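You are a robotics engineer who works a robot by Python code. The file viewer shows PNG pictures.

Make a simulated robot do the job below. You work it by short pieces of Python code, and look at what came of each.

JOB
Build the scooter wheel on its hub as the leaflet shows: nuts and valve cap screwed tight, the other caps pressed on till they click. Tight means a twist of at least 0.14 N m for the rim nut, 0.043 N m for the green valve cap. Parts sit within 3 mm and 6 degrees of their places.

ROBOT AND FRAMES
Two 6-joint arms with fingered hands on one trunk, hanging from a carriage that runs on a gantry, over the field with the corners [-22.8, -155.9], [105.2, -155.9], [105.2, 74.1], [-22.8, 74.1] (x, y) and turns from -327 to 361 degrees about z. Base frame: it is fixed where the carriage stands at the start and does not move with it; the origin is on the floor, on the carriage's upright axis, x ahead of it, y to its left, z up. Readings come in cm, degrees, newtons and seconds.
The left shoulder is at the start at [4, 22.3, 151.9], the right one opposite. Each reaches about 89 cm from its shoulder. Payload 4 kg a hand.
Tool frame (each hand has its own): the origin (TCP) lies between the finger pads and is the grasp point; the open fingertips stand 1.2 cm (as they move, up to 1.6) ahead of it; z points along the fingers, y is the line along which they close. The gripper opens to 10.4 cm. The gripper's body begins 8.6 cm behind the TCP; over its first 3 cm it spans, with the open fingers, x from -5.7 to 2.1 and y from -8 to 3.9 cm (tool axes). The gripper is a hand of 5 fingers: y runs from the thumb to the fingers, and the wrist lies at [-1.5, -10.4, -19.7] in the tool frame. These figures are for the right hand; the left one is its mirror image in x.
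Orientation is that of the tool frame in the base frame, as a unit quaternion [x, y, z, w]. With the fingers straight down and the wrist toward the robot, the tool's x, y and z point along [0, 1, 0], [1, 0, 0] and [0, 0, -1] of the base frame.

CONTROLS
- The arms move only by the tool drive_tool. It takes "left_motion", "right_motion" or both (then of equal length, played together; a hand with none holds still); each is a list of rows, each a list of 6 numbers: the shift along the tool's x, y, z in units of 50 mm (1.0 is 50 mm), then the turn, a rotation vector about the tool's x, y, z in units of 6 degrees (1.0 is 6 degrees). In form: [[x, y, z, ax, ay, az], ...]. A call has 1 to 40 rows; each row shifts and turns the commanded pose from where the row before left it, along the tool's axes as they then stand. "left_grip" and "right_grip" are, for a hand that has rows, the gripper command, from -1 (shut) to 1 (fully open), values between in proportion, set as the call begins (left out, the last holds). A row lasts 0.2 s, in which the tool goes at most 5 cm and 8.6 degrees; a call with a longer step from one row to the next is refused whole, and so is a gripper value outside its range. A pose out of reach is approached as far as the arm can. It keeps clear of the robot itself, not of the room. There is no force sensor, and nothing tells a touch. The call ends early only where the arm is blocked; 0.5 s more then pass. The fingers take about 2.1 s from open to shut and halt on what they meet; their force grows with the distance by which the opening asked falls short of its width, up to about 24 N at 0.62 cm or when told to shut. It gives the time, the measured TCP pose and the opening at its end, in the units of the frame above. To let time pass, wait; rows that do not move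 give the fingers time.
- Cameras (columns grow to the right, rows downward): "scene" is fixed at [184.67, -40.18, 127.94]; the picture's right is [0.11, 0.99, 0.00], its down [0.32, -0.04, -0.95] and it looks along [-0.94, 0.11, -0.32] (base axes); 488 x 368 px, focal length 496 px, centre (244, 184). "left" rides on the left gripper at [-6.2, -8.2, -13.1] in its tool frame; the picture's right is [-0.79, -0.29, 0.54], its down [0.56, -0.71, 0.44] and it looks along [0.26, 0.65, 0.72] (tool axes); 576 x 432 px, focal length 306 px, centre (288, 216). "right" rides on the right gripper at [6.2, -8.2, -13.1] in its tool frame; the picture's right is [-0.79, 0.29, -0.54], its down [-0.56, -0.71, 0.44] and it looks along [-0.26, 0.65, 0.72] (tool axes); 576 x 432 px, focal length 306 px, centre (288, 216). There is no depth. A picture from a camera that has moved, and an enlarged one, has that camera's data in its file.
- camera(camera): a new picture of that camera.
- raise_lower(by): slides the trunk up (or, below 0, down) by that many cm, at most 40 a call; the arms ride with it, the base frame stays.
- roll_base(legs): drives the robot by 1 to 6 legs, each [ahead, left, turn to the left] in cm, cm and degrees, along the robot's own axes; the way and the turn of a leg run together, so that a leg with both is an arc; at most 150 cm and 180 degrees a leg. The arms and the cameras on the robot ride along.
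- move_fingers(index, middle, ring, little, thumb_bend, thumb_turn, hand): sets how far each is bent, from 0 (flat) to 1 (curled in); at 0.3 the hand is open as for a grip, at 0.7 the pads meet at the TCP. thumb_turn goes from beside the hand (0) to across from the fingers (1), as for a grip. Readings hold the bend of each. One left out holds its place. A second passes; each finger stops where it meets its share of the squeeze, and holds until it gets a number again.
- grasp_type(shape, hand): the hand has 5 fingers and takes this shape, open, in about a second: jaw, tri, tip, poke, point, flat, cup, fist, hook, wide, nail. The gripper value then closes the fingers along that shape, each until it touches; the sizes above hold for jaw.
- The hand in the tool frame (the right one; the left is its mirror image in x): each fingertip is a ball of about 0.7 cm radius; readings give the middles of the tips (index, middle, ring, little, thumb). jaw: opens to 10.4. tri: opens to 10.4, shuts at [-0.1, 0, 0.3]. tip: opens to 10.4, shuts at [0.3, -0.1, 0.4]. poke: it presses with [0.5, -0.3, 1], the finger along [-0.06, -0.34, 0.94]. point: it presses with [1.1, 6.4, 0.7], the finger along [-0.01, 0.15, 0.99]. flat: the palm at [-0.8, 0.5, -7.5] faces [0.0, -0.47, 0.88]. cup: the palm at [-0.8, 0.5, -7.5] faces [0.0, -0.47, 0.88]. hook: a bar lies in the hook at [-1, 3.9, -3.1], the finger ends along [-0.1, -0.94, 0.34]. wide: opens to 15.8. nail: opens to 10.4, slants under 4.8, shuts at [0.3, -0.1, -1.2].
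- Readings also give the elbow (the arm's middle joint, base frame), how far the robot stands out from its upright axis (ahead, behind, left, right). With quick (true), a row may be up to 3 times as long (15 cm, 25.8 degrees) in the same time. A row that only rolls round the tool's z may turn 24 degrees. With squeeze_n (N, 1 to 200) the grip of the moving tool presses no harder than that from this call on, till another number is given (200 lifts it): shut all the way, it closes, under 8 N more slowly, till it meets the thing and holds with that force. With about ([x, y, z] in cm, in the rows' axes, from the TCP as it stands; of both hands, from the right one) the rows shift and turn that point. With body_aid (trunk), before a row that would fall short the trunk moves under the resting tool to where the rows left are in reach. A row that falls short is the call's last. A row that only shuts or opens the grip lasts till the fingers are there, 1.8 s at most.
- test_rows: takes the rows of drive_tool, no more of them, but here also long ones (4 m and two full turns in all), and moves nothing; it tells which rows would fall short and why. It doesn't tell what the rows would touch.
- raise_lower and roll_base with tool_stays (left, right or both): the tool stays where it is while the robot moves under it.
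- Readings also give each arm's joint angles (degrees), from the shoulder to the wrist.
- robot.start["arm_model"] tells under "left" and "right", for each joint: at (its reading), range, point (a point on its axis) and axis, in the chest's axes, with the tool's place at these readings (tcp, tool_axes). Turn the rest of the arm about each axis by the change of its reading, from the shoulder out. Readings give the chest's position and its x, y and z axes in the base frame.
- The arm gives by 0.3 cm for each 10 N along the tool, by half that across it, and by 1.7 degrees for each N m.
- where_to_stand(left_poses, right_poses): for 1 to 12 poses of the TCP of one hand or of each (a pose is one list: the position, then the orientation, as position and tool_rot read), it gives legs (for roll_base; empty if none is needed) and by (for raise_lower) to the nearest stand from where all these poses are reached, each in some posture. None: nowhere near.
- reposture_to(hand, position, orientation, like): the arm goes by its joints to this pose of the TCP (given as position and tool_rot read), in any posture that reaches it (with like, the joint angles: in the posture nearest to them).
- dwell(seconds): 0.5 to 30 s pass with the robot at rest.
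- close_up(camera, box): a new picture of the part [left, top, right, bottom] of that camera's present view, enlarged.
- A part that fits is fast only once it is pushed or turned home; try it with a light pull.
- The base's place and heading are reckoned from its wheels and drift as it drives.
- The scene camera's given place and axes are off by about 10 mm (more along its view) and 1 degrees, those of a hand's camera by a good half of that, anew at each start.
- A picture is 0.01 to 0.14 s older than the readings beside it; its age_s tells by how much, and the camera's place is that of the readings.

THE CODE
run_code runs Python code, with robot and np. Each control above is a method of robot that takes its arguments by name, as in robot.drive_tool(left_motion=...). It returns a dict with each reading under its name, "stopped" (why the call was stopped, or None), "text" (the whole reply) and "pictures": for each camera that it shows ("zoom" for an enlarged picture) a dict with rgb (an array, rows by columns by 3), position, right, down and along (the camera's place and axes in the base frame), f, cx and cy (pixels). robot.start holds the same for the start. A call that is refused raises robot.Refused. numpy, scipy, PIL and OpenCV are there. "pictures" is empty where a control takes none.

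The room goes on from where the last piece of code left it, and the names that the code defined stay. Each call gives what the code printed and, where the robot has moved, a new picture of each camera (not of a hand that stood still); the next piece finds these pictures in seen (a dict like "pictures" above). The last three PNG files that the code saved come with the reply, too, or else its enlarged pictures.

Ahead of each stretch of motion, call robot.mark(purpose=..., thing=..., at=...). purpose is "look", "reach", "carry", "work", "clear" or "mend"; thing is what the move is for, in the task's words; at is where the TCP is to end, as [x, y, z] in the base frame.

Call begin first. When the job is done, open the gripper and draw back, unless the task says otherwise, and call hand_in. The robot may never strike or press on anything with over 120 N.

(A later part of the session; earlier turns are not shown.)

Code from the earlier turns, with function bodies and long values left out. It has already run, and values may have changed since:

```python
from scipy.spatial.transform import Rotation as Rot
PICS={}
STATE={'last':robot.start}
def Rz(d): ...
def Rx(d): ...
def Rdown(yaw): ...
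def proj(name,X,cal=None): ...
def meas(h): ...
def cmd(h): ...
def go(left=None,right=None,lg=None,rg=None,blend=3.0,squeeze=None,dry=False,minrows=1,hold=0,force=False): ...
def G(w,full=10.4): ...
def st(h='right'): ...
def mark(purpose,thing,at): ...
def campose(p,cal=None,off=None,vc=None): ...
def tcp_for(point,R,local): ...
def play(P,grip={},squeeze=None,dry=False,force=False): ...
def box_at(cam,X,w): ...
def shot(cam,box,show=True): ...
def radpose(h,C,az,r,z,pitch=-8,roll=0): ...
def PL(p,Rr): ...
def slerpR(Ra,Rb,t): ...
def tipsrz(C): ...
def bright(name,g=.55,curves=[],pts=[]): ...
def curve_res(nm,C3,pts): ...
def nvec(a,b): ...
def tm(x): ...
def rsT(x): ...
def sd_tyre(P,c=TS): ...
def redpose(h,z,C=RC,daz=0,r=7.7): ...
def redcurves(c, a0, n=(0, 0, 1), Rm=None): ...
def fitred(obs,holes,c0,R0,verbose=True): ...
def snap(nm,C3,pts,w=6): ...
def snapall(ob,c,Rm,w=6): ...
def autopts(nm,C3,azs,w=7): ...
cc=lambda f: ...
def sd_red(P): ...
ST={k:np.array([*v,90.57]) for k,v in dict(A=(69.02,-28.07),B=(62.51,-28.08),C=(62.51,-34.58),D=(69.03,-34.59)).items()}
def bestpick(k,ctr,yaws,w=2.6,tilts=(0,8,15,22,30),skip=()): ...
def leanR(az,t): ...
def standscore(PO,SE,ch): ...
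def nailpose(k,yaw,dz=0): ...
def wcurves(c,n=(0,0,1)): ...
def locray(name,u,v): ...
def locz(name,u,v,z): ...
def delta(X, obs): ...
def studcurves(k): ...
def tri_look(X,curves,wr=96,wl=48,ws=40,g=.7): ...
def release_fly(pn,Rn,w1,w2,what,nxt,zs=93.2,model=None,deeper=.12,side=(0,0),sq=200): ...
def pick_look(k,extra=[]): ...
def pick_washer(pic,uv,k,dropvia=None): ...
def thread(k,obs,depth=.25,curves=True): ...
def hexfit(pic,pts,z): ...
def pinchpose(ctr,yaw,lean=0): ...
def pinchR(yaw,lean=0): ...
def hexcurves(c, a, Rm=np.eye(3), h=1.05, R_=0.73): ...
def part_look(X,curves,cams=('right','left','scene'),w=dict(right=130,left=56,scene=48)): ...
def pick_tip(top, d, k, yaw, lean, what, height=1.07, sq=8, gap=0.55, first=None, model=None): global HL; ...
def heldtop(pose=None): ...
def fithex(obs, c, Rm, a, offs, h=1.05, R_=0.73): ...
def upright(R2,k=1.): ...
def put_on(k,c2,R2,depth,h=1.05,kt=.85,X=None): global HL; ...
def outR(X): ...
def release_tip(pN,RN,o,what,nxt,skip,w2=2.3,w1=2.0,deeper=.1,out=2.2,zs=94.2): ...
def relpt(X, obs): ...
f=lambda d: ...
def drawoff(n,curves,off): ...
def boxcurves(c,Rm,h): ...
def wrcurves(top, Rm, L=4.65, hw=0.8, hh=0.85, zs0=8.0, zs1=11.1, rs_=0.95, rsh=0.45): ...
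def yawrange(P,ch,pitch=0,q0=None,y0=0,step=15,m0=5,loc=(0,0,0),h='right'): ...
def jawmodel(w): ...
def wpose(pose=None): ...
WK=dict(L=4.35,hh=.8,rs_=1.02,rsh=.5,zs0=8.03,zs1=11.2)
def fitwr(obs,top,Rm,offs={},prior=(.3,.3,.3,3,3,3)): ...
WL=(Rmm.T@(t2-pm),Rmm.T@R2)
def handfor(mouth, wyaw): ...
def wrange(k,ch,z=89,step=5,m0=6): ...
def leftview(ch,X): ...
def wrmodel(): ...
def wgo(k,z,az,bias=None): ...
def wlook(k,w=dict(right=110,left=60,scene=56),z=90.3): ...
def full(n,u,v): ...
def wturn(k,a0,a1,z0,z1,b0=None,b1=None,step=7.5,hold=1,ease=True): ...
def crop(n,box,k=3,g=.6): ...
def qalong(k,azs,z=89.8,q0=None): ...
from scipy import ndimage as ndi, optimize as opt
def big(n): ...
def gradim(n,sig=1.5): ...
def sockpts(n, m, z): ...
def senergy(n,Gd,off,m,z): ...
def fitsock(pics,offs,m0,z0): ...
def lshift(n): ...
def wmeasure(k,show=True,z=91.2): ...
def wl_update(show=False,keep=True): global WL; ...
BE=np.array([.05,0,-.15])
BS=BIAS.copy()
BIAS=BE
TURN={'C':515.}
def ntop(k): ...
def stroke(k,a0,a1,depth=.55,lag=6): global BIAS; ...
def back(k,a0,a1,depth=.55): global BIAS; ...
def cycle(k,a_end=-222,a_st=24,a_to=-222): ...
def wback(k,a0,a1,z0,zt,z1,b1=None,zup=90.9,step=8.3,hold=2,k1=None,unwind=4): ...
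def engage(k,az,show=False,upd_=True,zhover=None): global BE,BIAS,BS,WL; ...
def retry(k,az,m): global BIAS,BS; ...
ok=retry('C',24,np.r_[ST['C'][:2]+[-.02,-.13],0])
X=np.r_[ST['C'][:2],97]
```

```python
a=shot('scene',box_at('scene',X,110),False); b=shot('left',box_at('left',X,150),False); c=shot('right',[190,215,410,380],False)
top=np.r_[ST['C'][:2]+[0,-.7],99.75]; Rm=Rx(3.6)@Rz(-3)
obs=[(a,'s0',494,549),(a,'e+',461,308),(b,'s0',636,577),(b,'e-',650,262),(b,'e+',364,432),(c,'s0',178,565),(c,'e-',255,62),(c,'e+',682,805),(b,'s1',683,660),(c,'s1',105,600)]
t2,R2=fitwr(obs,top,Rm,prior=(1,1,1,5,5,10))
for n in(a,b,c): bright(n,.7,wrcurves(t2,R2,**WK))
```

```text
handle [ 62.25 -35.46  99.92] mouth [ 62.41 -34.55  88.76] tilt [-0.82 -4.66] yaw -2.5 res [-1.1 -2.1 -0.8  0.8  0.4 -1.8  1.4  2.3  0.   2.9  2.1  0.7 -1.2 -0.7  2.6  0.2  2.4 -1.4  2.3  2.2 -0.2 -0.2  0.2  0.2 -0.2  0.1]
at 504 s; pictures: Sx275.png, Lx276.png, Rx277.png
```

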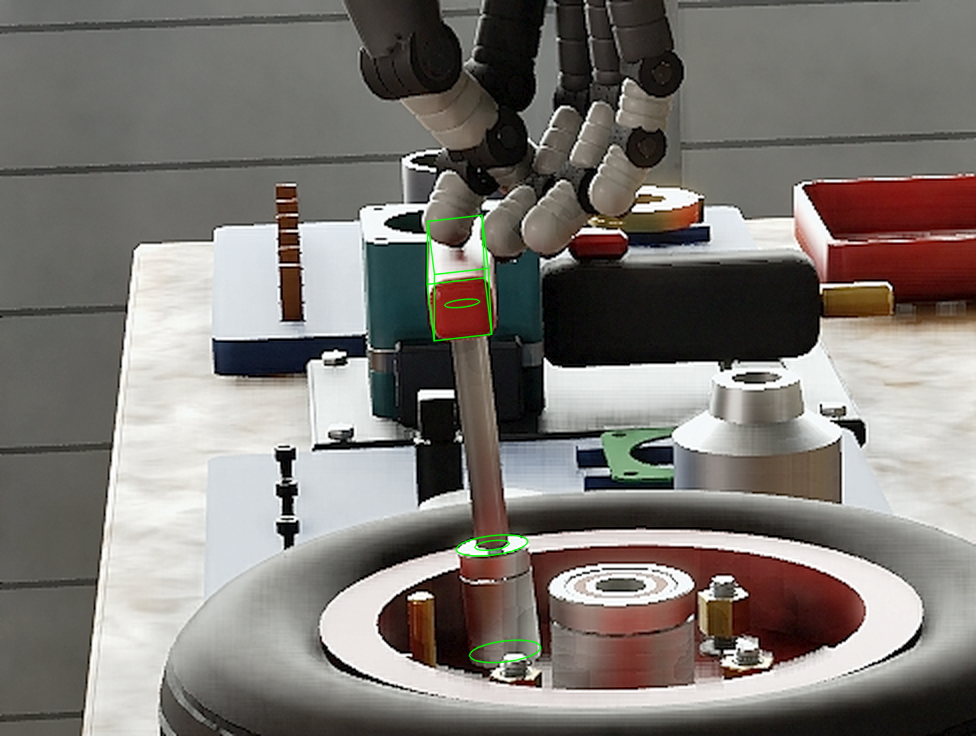

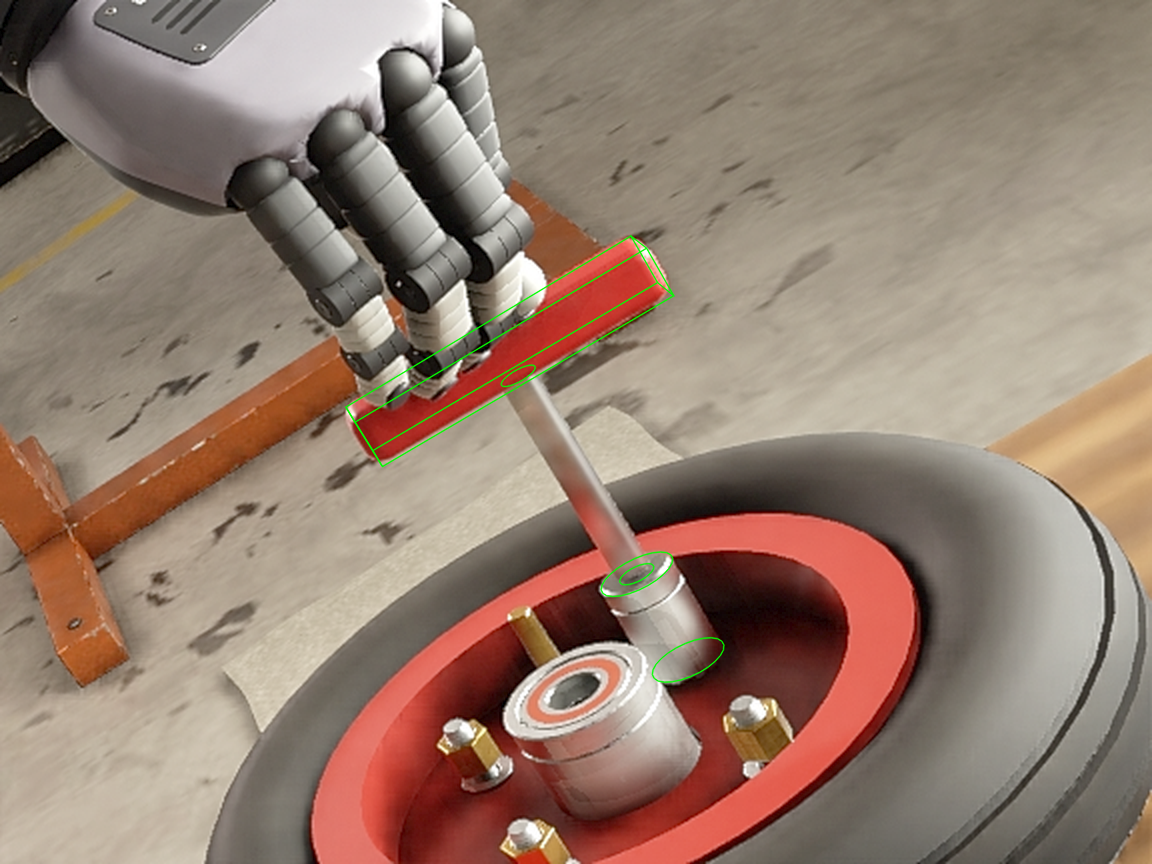

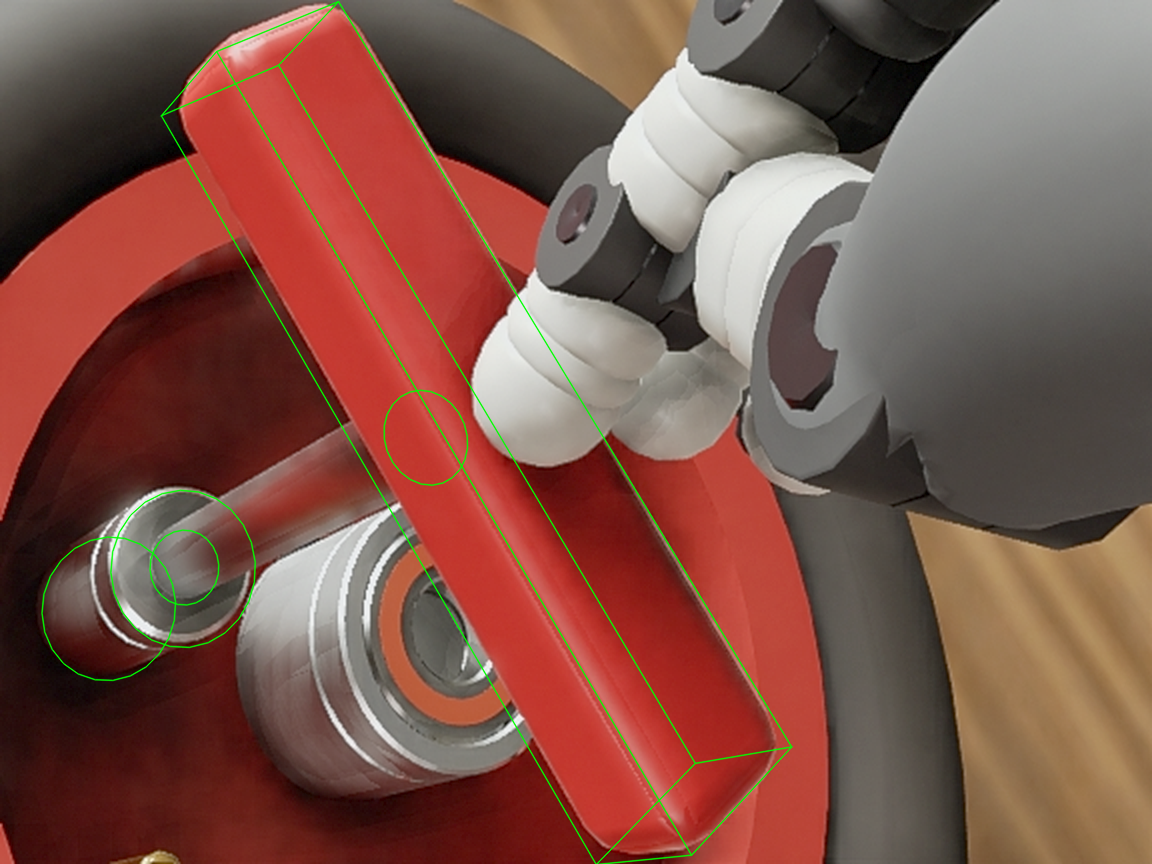

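```python
TURN['C']=1256.
GL=np.array([-.5,-.15,.2]); Rg=Rdown(91.5); HT=np.r_[ST['C'][:2],99.88]
pG=tcp_for(HT,Rg,GL); pc,Rc=cmd('right'); mark('mend','wrench',pG)
up=pc+[0,0,.6]
P=[(pc+[0,0,.35],Rc),(up,Rc)]+[(up+(np.r_[pG[:2],up[2]]-up)*t,slerpR(Rc,Rg,t)) for t in (.1,.3,.55,.8,1)]
P+=[(np.r_[pG[:2],z],Rg) for z in np.linspace(up[2],pG[2],5)[1:]]
play({'right':P[:7]},{'right':G(4.6)}); st('right')
a=shot('scene',box_at('scene',X,110)); c=shot('right',[190,215,410,380])
```

```text
right t 506.9 pos [ 62.04 -34.43 101.83] err [ 0.05  0.02 -0.27] roterr [ 0.35 -0.23  0.05] w 4.51 bend [0.53, 0.53, 0.52, 0.52, 0.53, 1.0] 
  tips [[0.88, 2.96, 0.41], [-0.95, 3.07, 0.4], [-2.83, 3.11, 0.12], [-5.01, 3.08, -1.16], [-0.02, -3.12, 0.25]] q [-34.3, 55.8, 0.0, 105.1, 90.6, -62.6, -96.7]
at 507 s; pictures: scene, right, Sx278.png, Rx279.png
```

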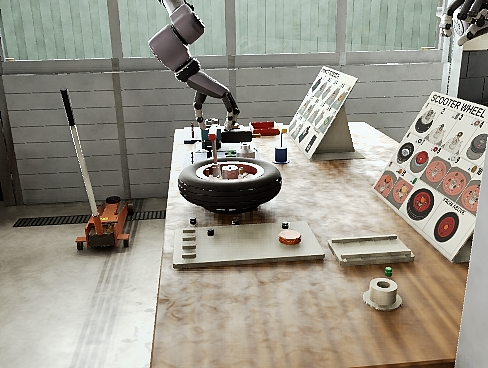

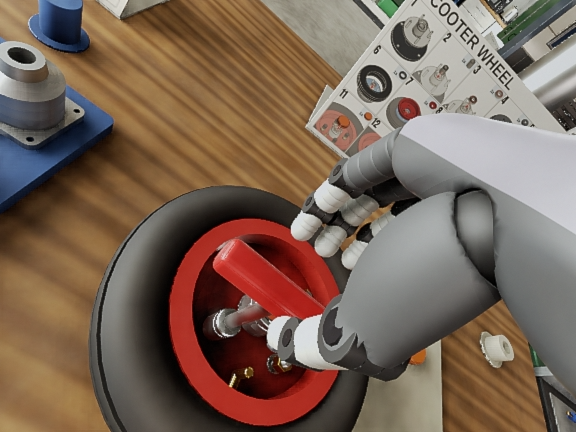

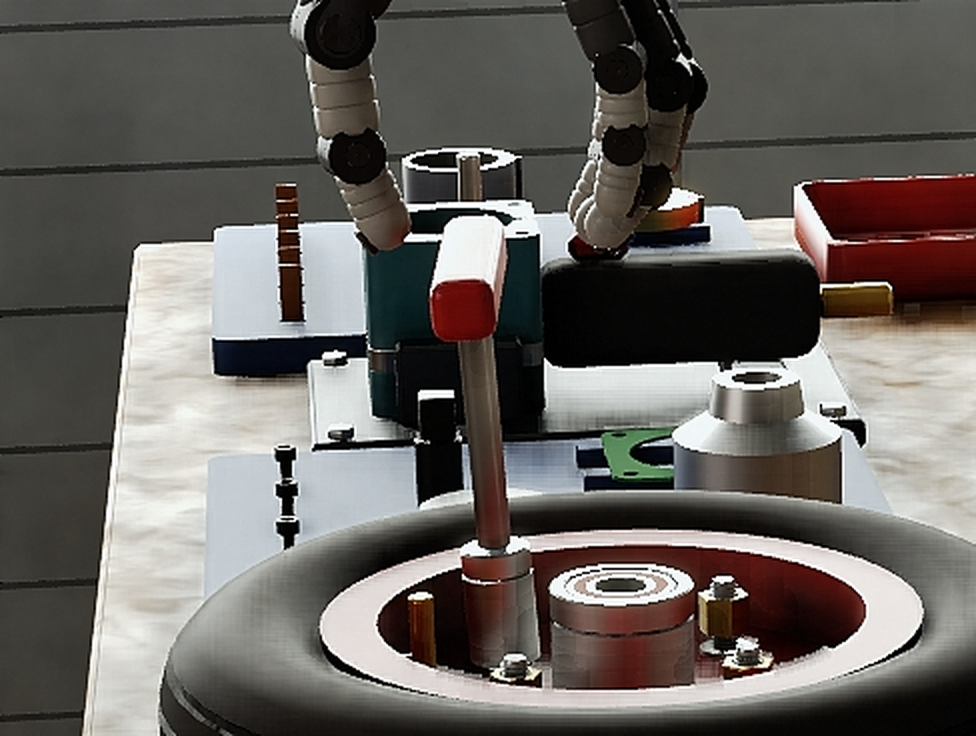

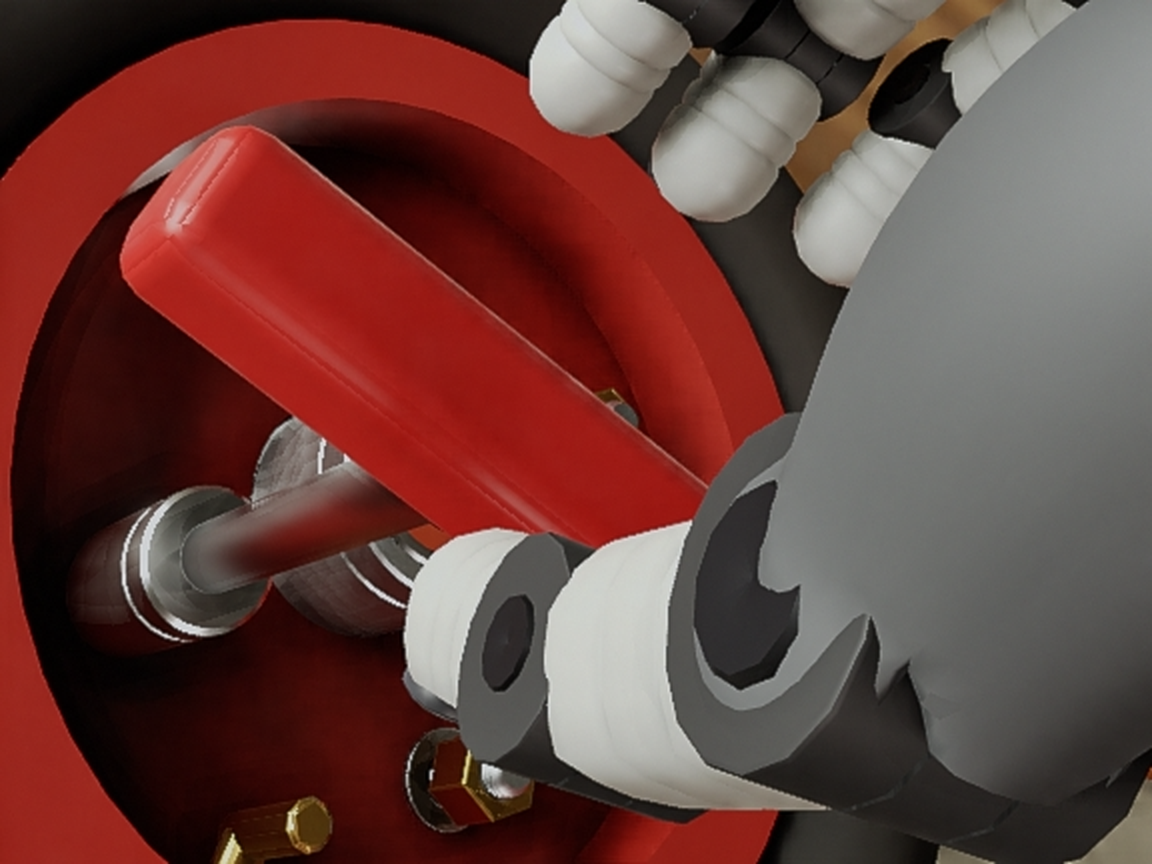

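```python
Rg=Rdown(88.5); pG=tcp_for(HT+[0,-.1,0],Rg,GL); pc,Rc=cmd('right')
go(right=[(pG,Rg,.6)],hold=1); st('right')
pm,Rmm=meas('right'); dz=np.clip(pG[2]-pm[2],-.15,.15)*.6
play({'right':[(pG+[0,0,dz],Rg)]*8},{'right':-1},squeeze=200); st('right')
a=shot('scene',box_at('scene',X+[0,0,2],70),False); b=shot('left',box_at('left',X+[0,0,2],100),False); c=shot('right',[190,205,380,350],False)
pm,Rmm=meas('right'); WL=(np.array([-.5,-.2,.2]),Rdown(90).T@Rz(-5)); top,Rm=wpose((pm,Rmm))
for n in(a,b,c): bright(n,.7,wrcurves(top,Rm,**WK))
print(a,b,c)
```

```text
right t 508.1 pos [ 62.1  -34.45  99.74] err [ 0.1   0.08 -0.34] roterr [ 0.45 -0.24 -0.27] w 4.51 bend [0.53, 0.53, 0.52, 0.52, 0.53, 1.0] 
  tips [[0.88, 2.96, 0.41], [-0.95, 3.07, 0.4], [-2.83, 3.11, 0.12], [-5.01, 3.08, -1.16], [-0.02, -3.12, 0.25]] q [-32.0, 51.4, 0.0, 101.1, 88.5, -63.5, -97.2]
right t 511.0 pos [ 62.25 -34.55  99.91] err [ 0.25 -0.02 -0.26] roterr [ 0.57 -0.24 -0.15] w 0.97 bend [0.66, 0.67, 0.69, 0.7, 0.64, 1.0] 
  tips [[0.71, 1.28, 0.4], [-0.97, 1.12, 0.4], [-2.68, 0.89, 0.12], [-4.46, 0.81, -1.31], [0.06, -1.51, 0.33]] q [-32.2, 51.6, 0.0, 101.3, 88.7, -63.3, -97.1]
Sx280 Lx281 Rx282
at 511 s; pictures: scene, right, Sx280.png, Lx281.png, Rx282.png
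```

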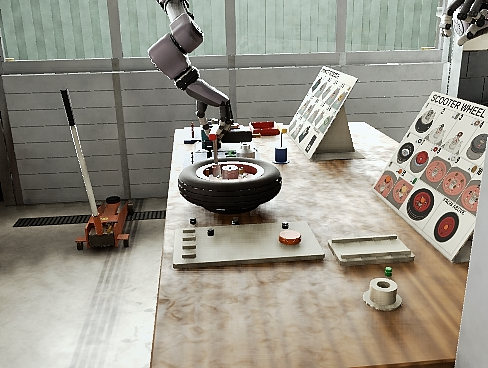

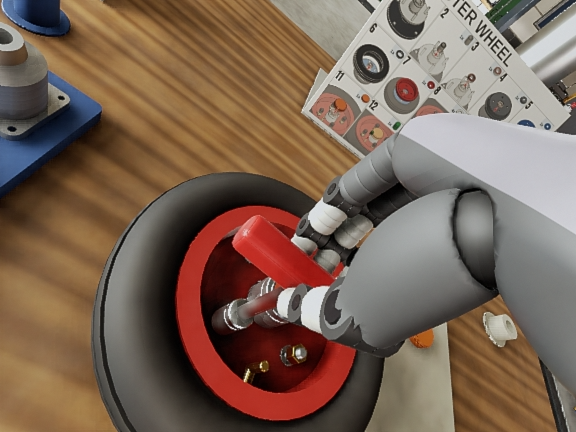

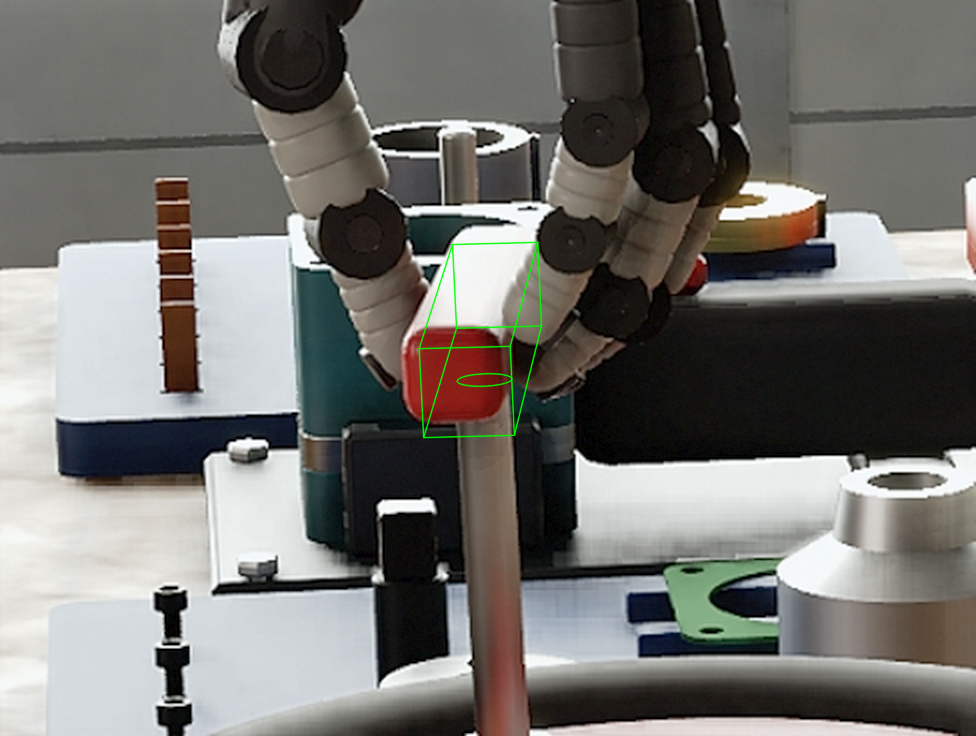

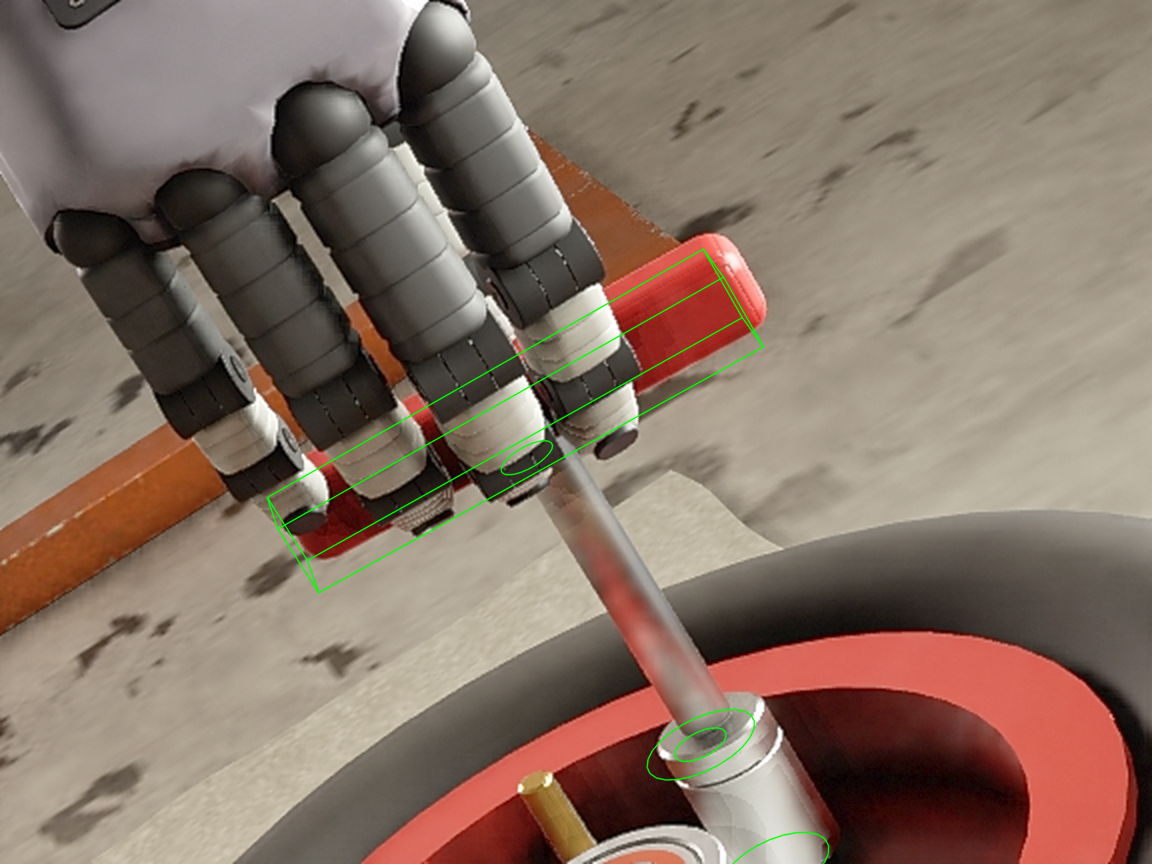

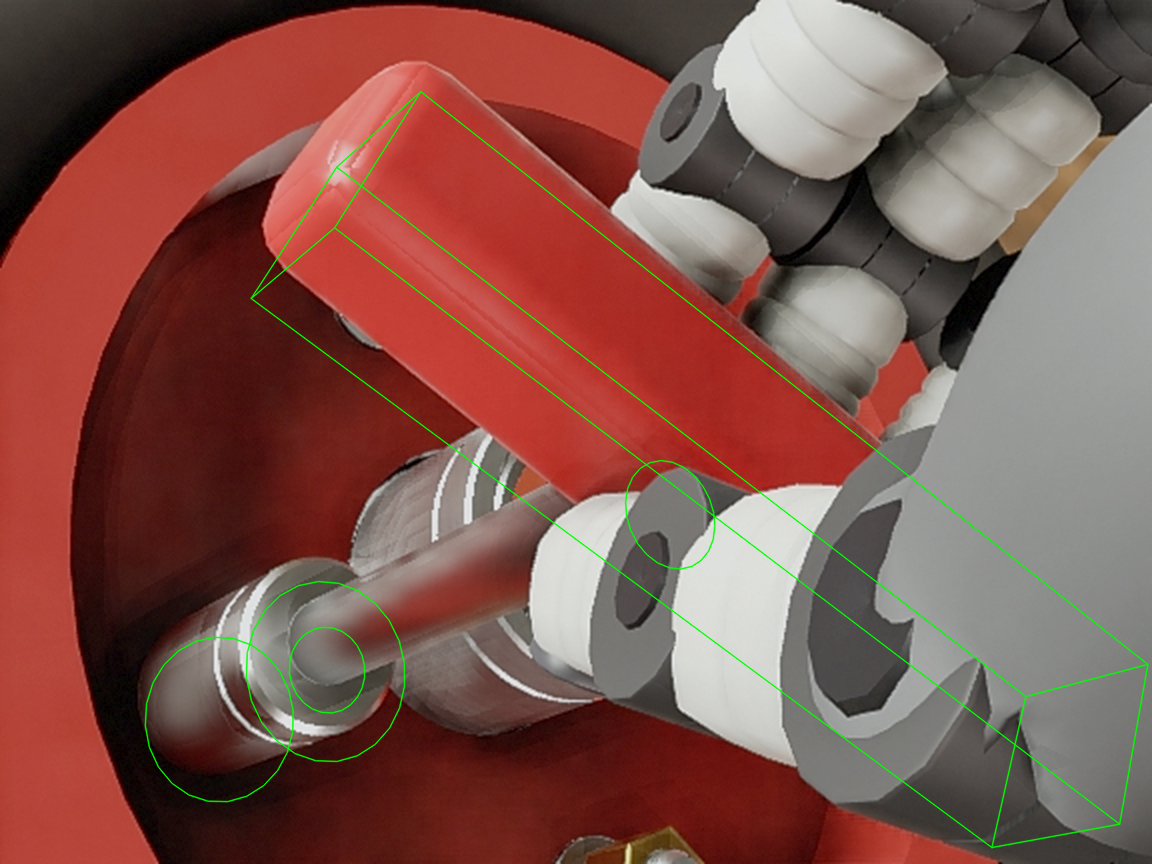

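```python
WL=(np.array([-.3,-.2,-.1]),Rdown(90).T@Rz(-7))
m,za,_,_=wmeasure('C')
obs=[('Sx280','e+',455,376),('Lx281','e-',742,275),('Lx281','s0',712,727),('Rx282','s0',318,645),('Rx282','s1',212,690),('Rx282','e-',335,152)]
t2,R2=fitwr(obs,m+za*11.28,Rz(-9)@np.eye(3),prior=(.1,.1,.1,1,1,10))
```

```text
C mouth-stud [0.01 0.  ] z 88.51 tilt [ 0.  -1.2] | by readings [ 0.09 -0.06 88.73]
handle [ 62.47 -34.78  99.98] mouth [ 62.43 -34.51  88.79] tilt [ 0.21 -1.43] yaw -8.8 res [ 0.  -0.  -0.4  1.   0.1 -0.3 -0.3 -0.1  0.1  0.1 -0.4 -0.  -0.5  0.4  1.9  1.4  0.2  0. ]
at 511 s; pictures: wm.png
```

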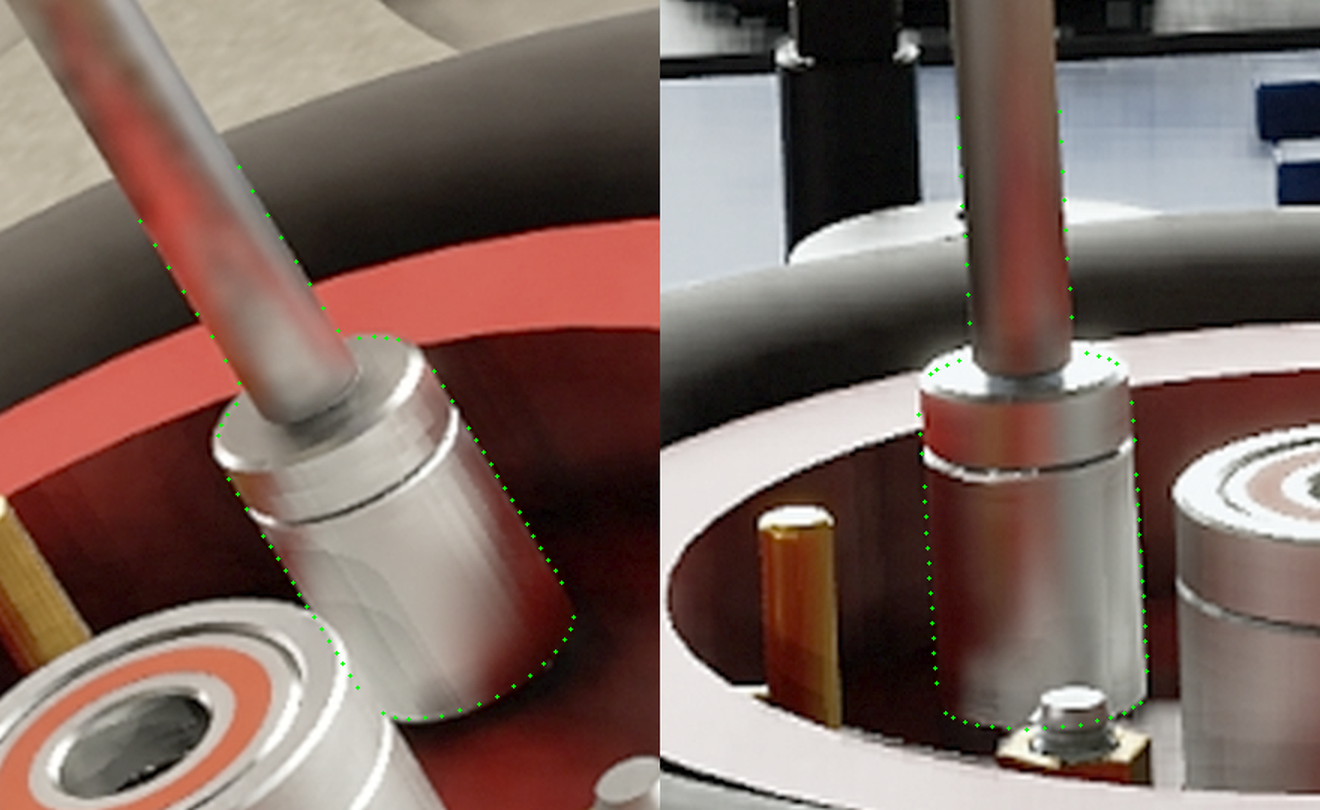

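```python
def handfor(mouth,wyaw):
    Rh=Rz(wyaw)@WL[1].T; return np.array(mouth)+[0,0,11.28]-Rh@WL[0],Rh
def setWL(m,za,az):
    global WL,BIAS
    pm,Rmm=meas('right'); R2=Rot.from_rotvec(np.cross([0,0,1],za)).as_matrix()@Rz(az); WL=(Rmm.T@(m+za*11.28-pm),Rmm.T@R2)
    top,Rm=wpose(); BIAS=m-(top-Rm[:,2]*11.28); print('WL',WL[0].round(2),(WL[0]-WL[1][:,2]*11.28).round(2),'BIAS',BIAS.round(2))
setWL(np.r_[m[:2],88.54],np.array([0,-.022,1]),-8.8)
def twist(show=False):
    # direction of the handle's two long edges in the hand camera, as a turn about the shaft
    n=shot('right',[215,205,335,295],False); top,Rm=wpose(meas('right')); top=top+Rm[:,2]*.15; Gd=gradim(n,2); c=campose(PICS[n])[0]
    def E(th,d,e):
        R2=Rm@Rz(th); xs=np.linspace(-3.7,-.9,24); P=top+np.c_[xs,np.full(24,(.72,-.72)[e]+d),np.full(24,(.72,-.72)[e])]@R2.T
        uv=proj(n,P)-.5; t=uv[-1]-uv[0]; t/=np.linalg.norm(t); g=np.array([[ndi.map_coordinates(Gd[a,:,:,b],uv.T[::-1],order=1) for b in range(3)] for a in range(2)])
        return np.sqrt(np.linalg.norm(g[0]*t[1]-g[1]*t[0],axis=0)).mean(),uv
    TH=np.arange(-8,30,.5); D=np.arange(-.45,.46,.015); S=np.array([[[E(th,d,e)[0] for d in D] for e in(0,1)] for th in TH])
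    sc=S.max(2).sum(1); i=sc.argmax(); ds=D[S[i].argmax(1)]
    if show: bright(n,.6,pts=np.vstack([E(TH[i],ds[e],e)[1] for e in(0,1)]))
    print('twist',TH[i],'edge shifts',ds.round(2),'each',TH[S.max(2).argmax(0)]); return TH[i]
twist()
mark('work','nut',wgo('C',88.9,-190)[0])
BE=np.r_[BIAS[:2]*.6,BIAS[2]]; play({'right':[wgo('C',88.9,-8.8)]})
wturn('C',-8.8,-148.8,88.92,88.92,BIAS,BE,step=8.2); BIAS=BE.copy()
twist(True); a=shot('scene',box_at('scene',np.r_[ST['C'][:2],89.8],32),False); bright(a,.5)
```

```text
WL [-0.27 -0.28  0.09] [-0.22 -0.15 11.37] BIAS [ 0.3   0.09 -0.26]
twist -0.5 edge shifts [0.18 0.03] each [-0.5 -0.5]
right t 516.3 pos [ 62.83 -34.76 100.33] err [ 0.12 -0.07 -0.22] roterr [ 0.38 -0.37  0.13] w 0.66 bend [0.68, 0.68, 0.7, 0.71, 0.65, 1.0] 
  tips [[0.65, 1.02, 0.47], [-0.95, 0.94, 0.38], [-2.55, 0.81, 0.04], [-4.39, 0.51, -1.15], [-0.1, -1.35, 0.2]] q [-41.7, 15.6, 0.0, 109.7, -26.2, -52.8, 77.7]
twist 0.0 edge shifts [ 0.03 -0.1 ] each [-1.  0.]
at 516 s; pictures: scene, right, Rx286.png, Sx287.png
```

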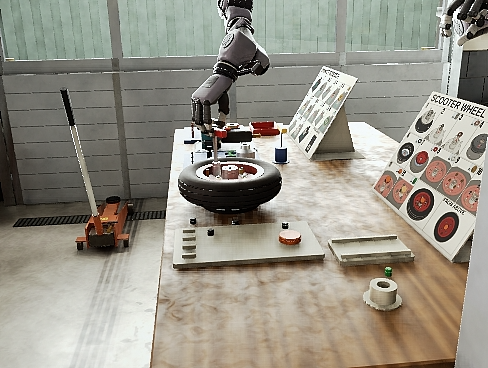

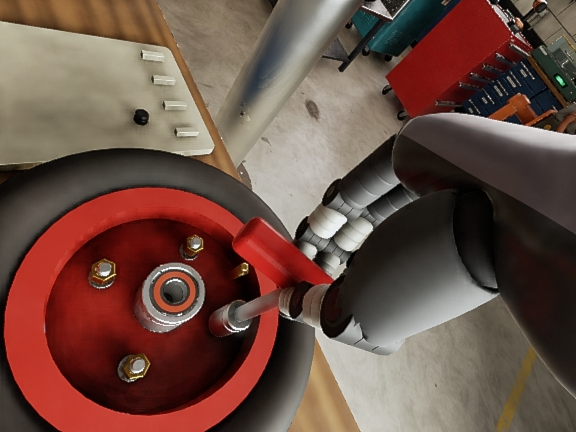

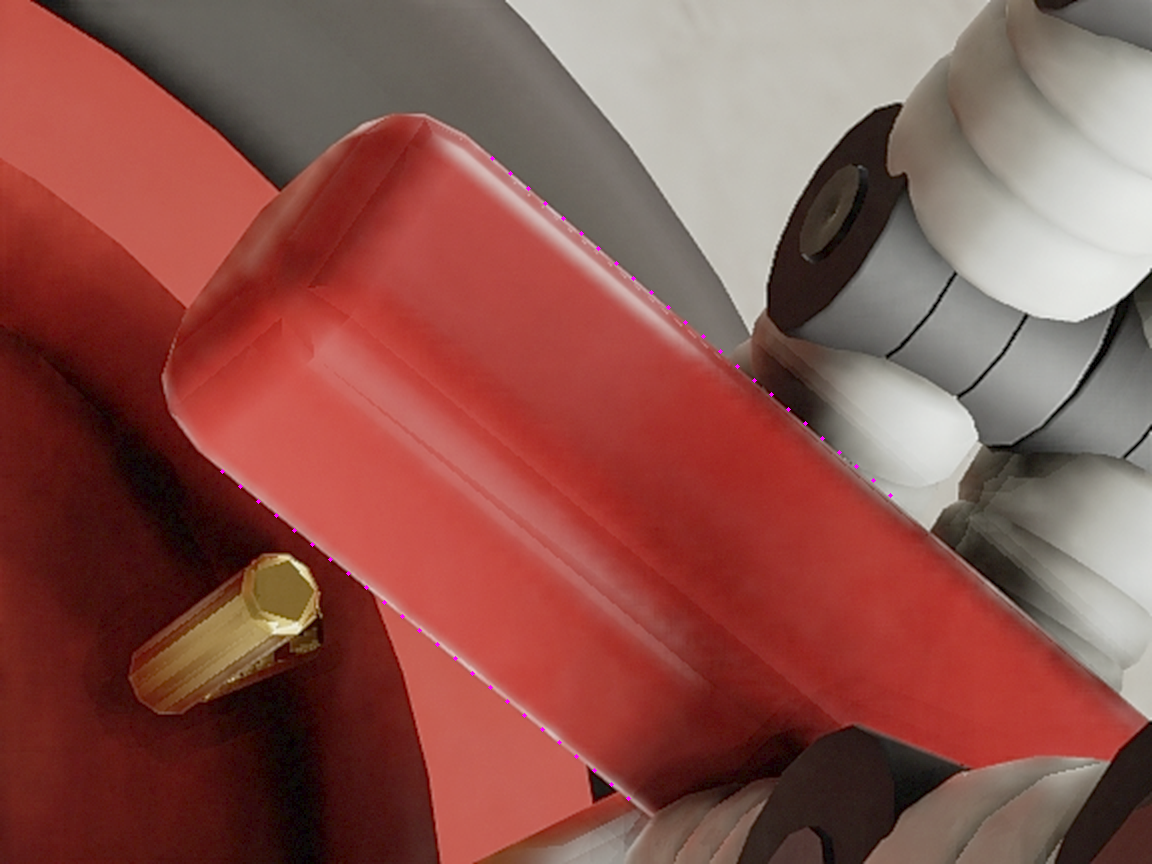

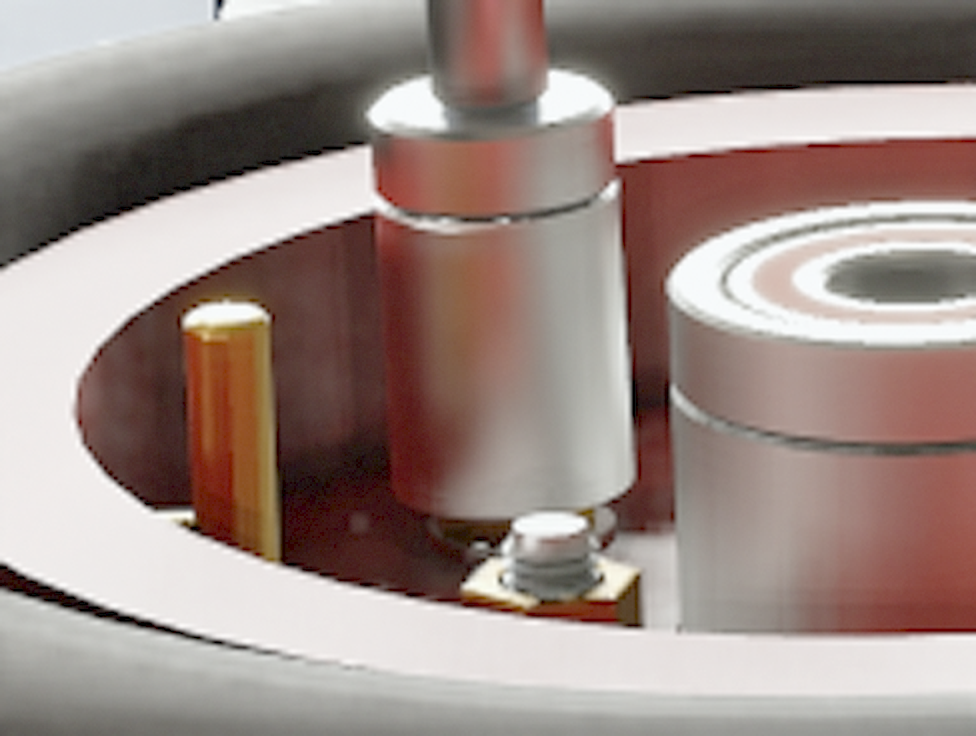

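```python
az=-148.8; TURN['C']=1256+140.
def nudge(k,a0,a1,z):
    n=max(2,int(np.ceil(abs(a1-a0)/5))); play({'right':[wgo(k,z,a0+(a1-a0)*(i+1)/n) for i in range(n)]})
    p,R_=meas('right'); q,S_=cmd('right'); r=STATE['last']
    print('az',round(a1,1),'lag',np.degrees(Rot.from_matrix(R_@S_.T).as_rotvec()).round(2),'err',(p-q).round(2),'tips y',[t[1] for t in r['right_fingertips']],end=' ')
    return twist()
while az>-215:
    tw=nudge('C',az,az-12,88.92); az-=12; TURN['C']+=12
    if tw>=2.5: break
print(az,TURN)
twist(True); a=shot('scene',box_at('scene',np.r_[ST['C'][:2],89.8],32),False); bright(a,.5)
```

```text
az -160.8 lag [ 0.17 -0.38  0.08] err [ 0.15  0.02 -0.21] tips y [1.02, 0.94, 0.81, 0.66, -1.35] twist 0.5 edge shifts [ 0.08 -0.06] each [0.5 0.5]
az -172.8 lag [ 0.34 -0.53  0.07] err [-0.03  0.09 -0.3 ] tips y [1.02, 0.94, 0.81, 0.66, -1.35] twist 1.0 edge shifts [0.17 0.03] each [0. 1.]
az -184.8 lag [ 0.13 -0.5   0.23] err [ 0.19  0.09 -0.22] tips y [1.02, 0.94, 0.81, 0.66, -1.35] twist 1.5 edge shifts [ 0.03 -0.09] each [1.5 1. ]
az -196.8 lag [ 0.19 -0.33 -0.16] err [ 0.13  0.09 -0.38] tips y [1.02, 0.94, 0.8, 0.66, -1.35] twist 2.0 edge shifts [0.15 0.  ] each [2.5 2. ]
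az -208.8 lag [ 0.22 -0.52  0.17] err [ 0.04  0.04 -0.23] tips y [0.9, 0.94, 0.91, 0.86, -1.45] twist 4.5 edge shifts [ 0.09 -0.04] each [4.5 4.5]
-208.8 {'C': 1456.0}
twist 4.5 edge shifts [ 0.09 -0.04] each [4.5 4.5]
at 522 s; pictures: scene, right, Rx293.png, Sx294.png
```

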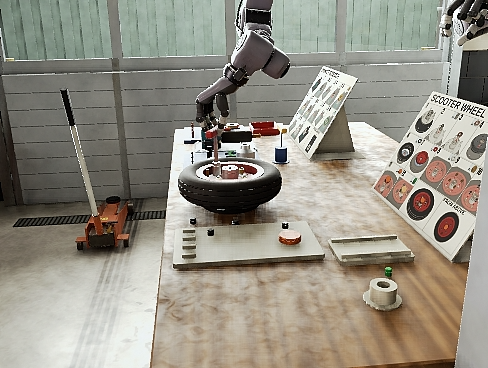

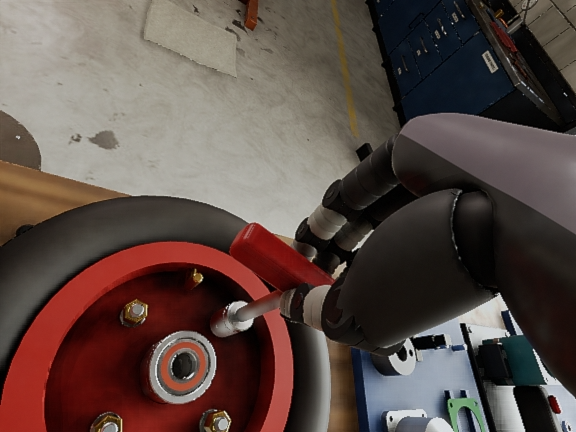

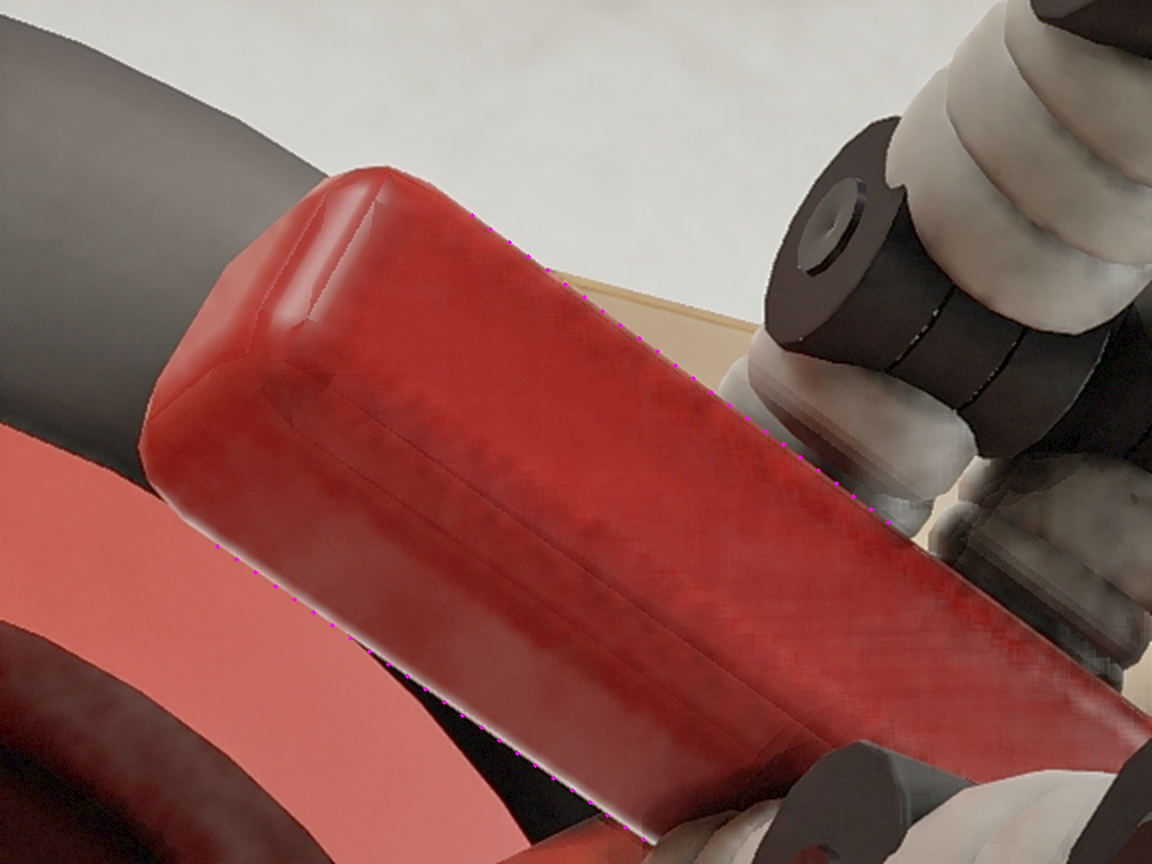

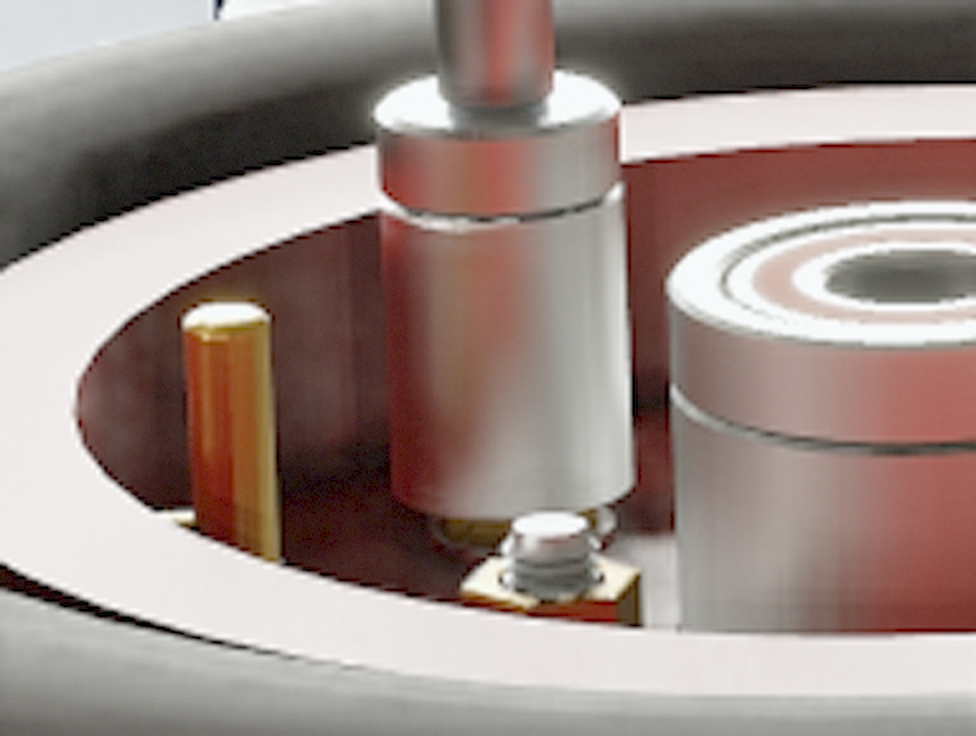

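```python
for i in range(2):
    tw=nudge('C',az,az-8,88.92); az-=8; TURN['C']+=8
    if tw>=11: break
print(az,TURN)
n=shot('right',[190,205,380,350]); a=shot('scene',box_at('scene',np.r_[ST['C'][:2],89.8],32),False); bright(a,.5)
m,za,_,_=wmeasure('C')
```

```text
az -216.8 lag [ 0.33 -0.4   0.16] err [ 0.2  -0.06 -0.3 ] tips y [0.9, 0.94, 0.91, 0.86, -1.45] twist 5.5 edge shifts [ 0.03 -0.1 ] each [6. 5.]
az -224.8 lag [ 0.31 -0.37  0.04] err [ 0.21 -0.   -0.29] tips y [0.83, 0.94, 0.91, 0.9, -1.45] twist 7.0 edge shifts [ 0.03 -0.1 ] each [7. 6.]
-224.8 {'C': 1472.0}
C mouth-stud [ 0.01 -0.01] z 88.85 tilt [-0.6  0. ] | by readings [ 0.11  0.01 88.9 ]
at 524 s; pictures: scene, right, Rx297.png, Sx298.png, wm.png
```

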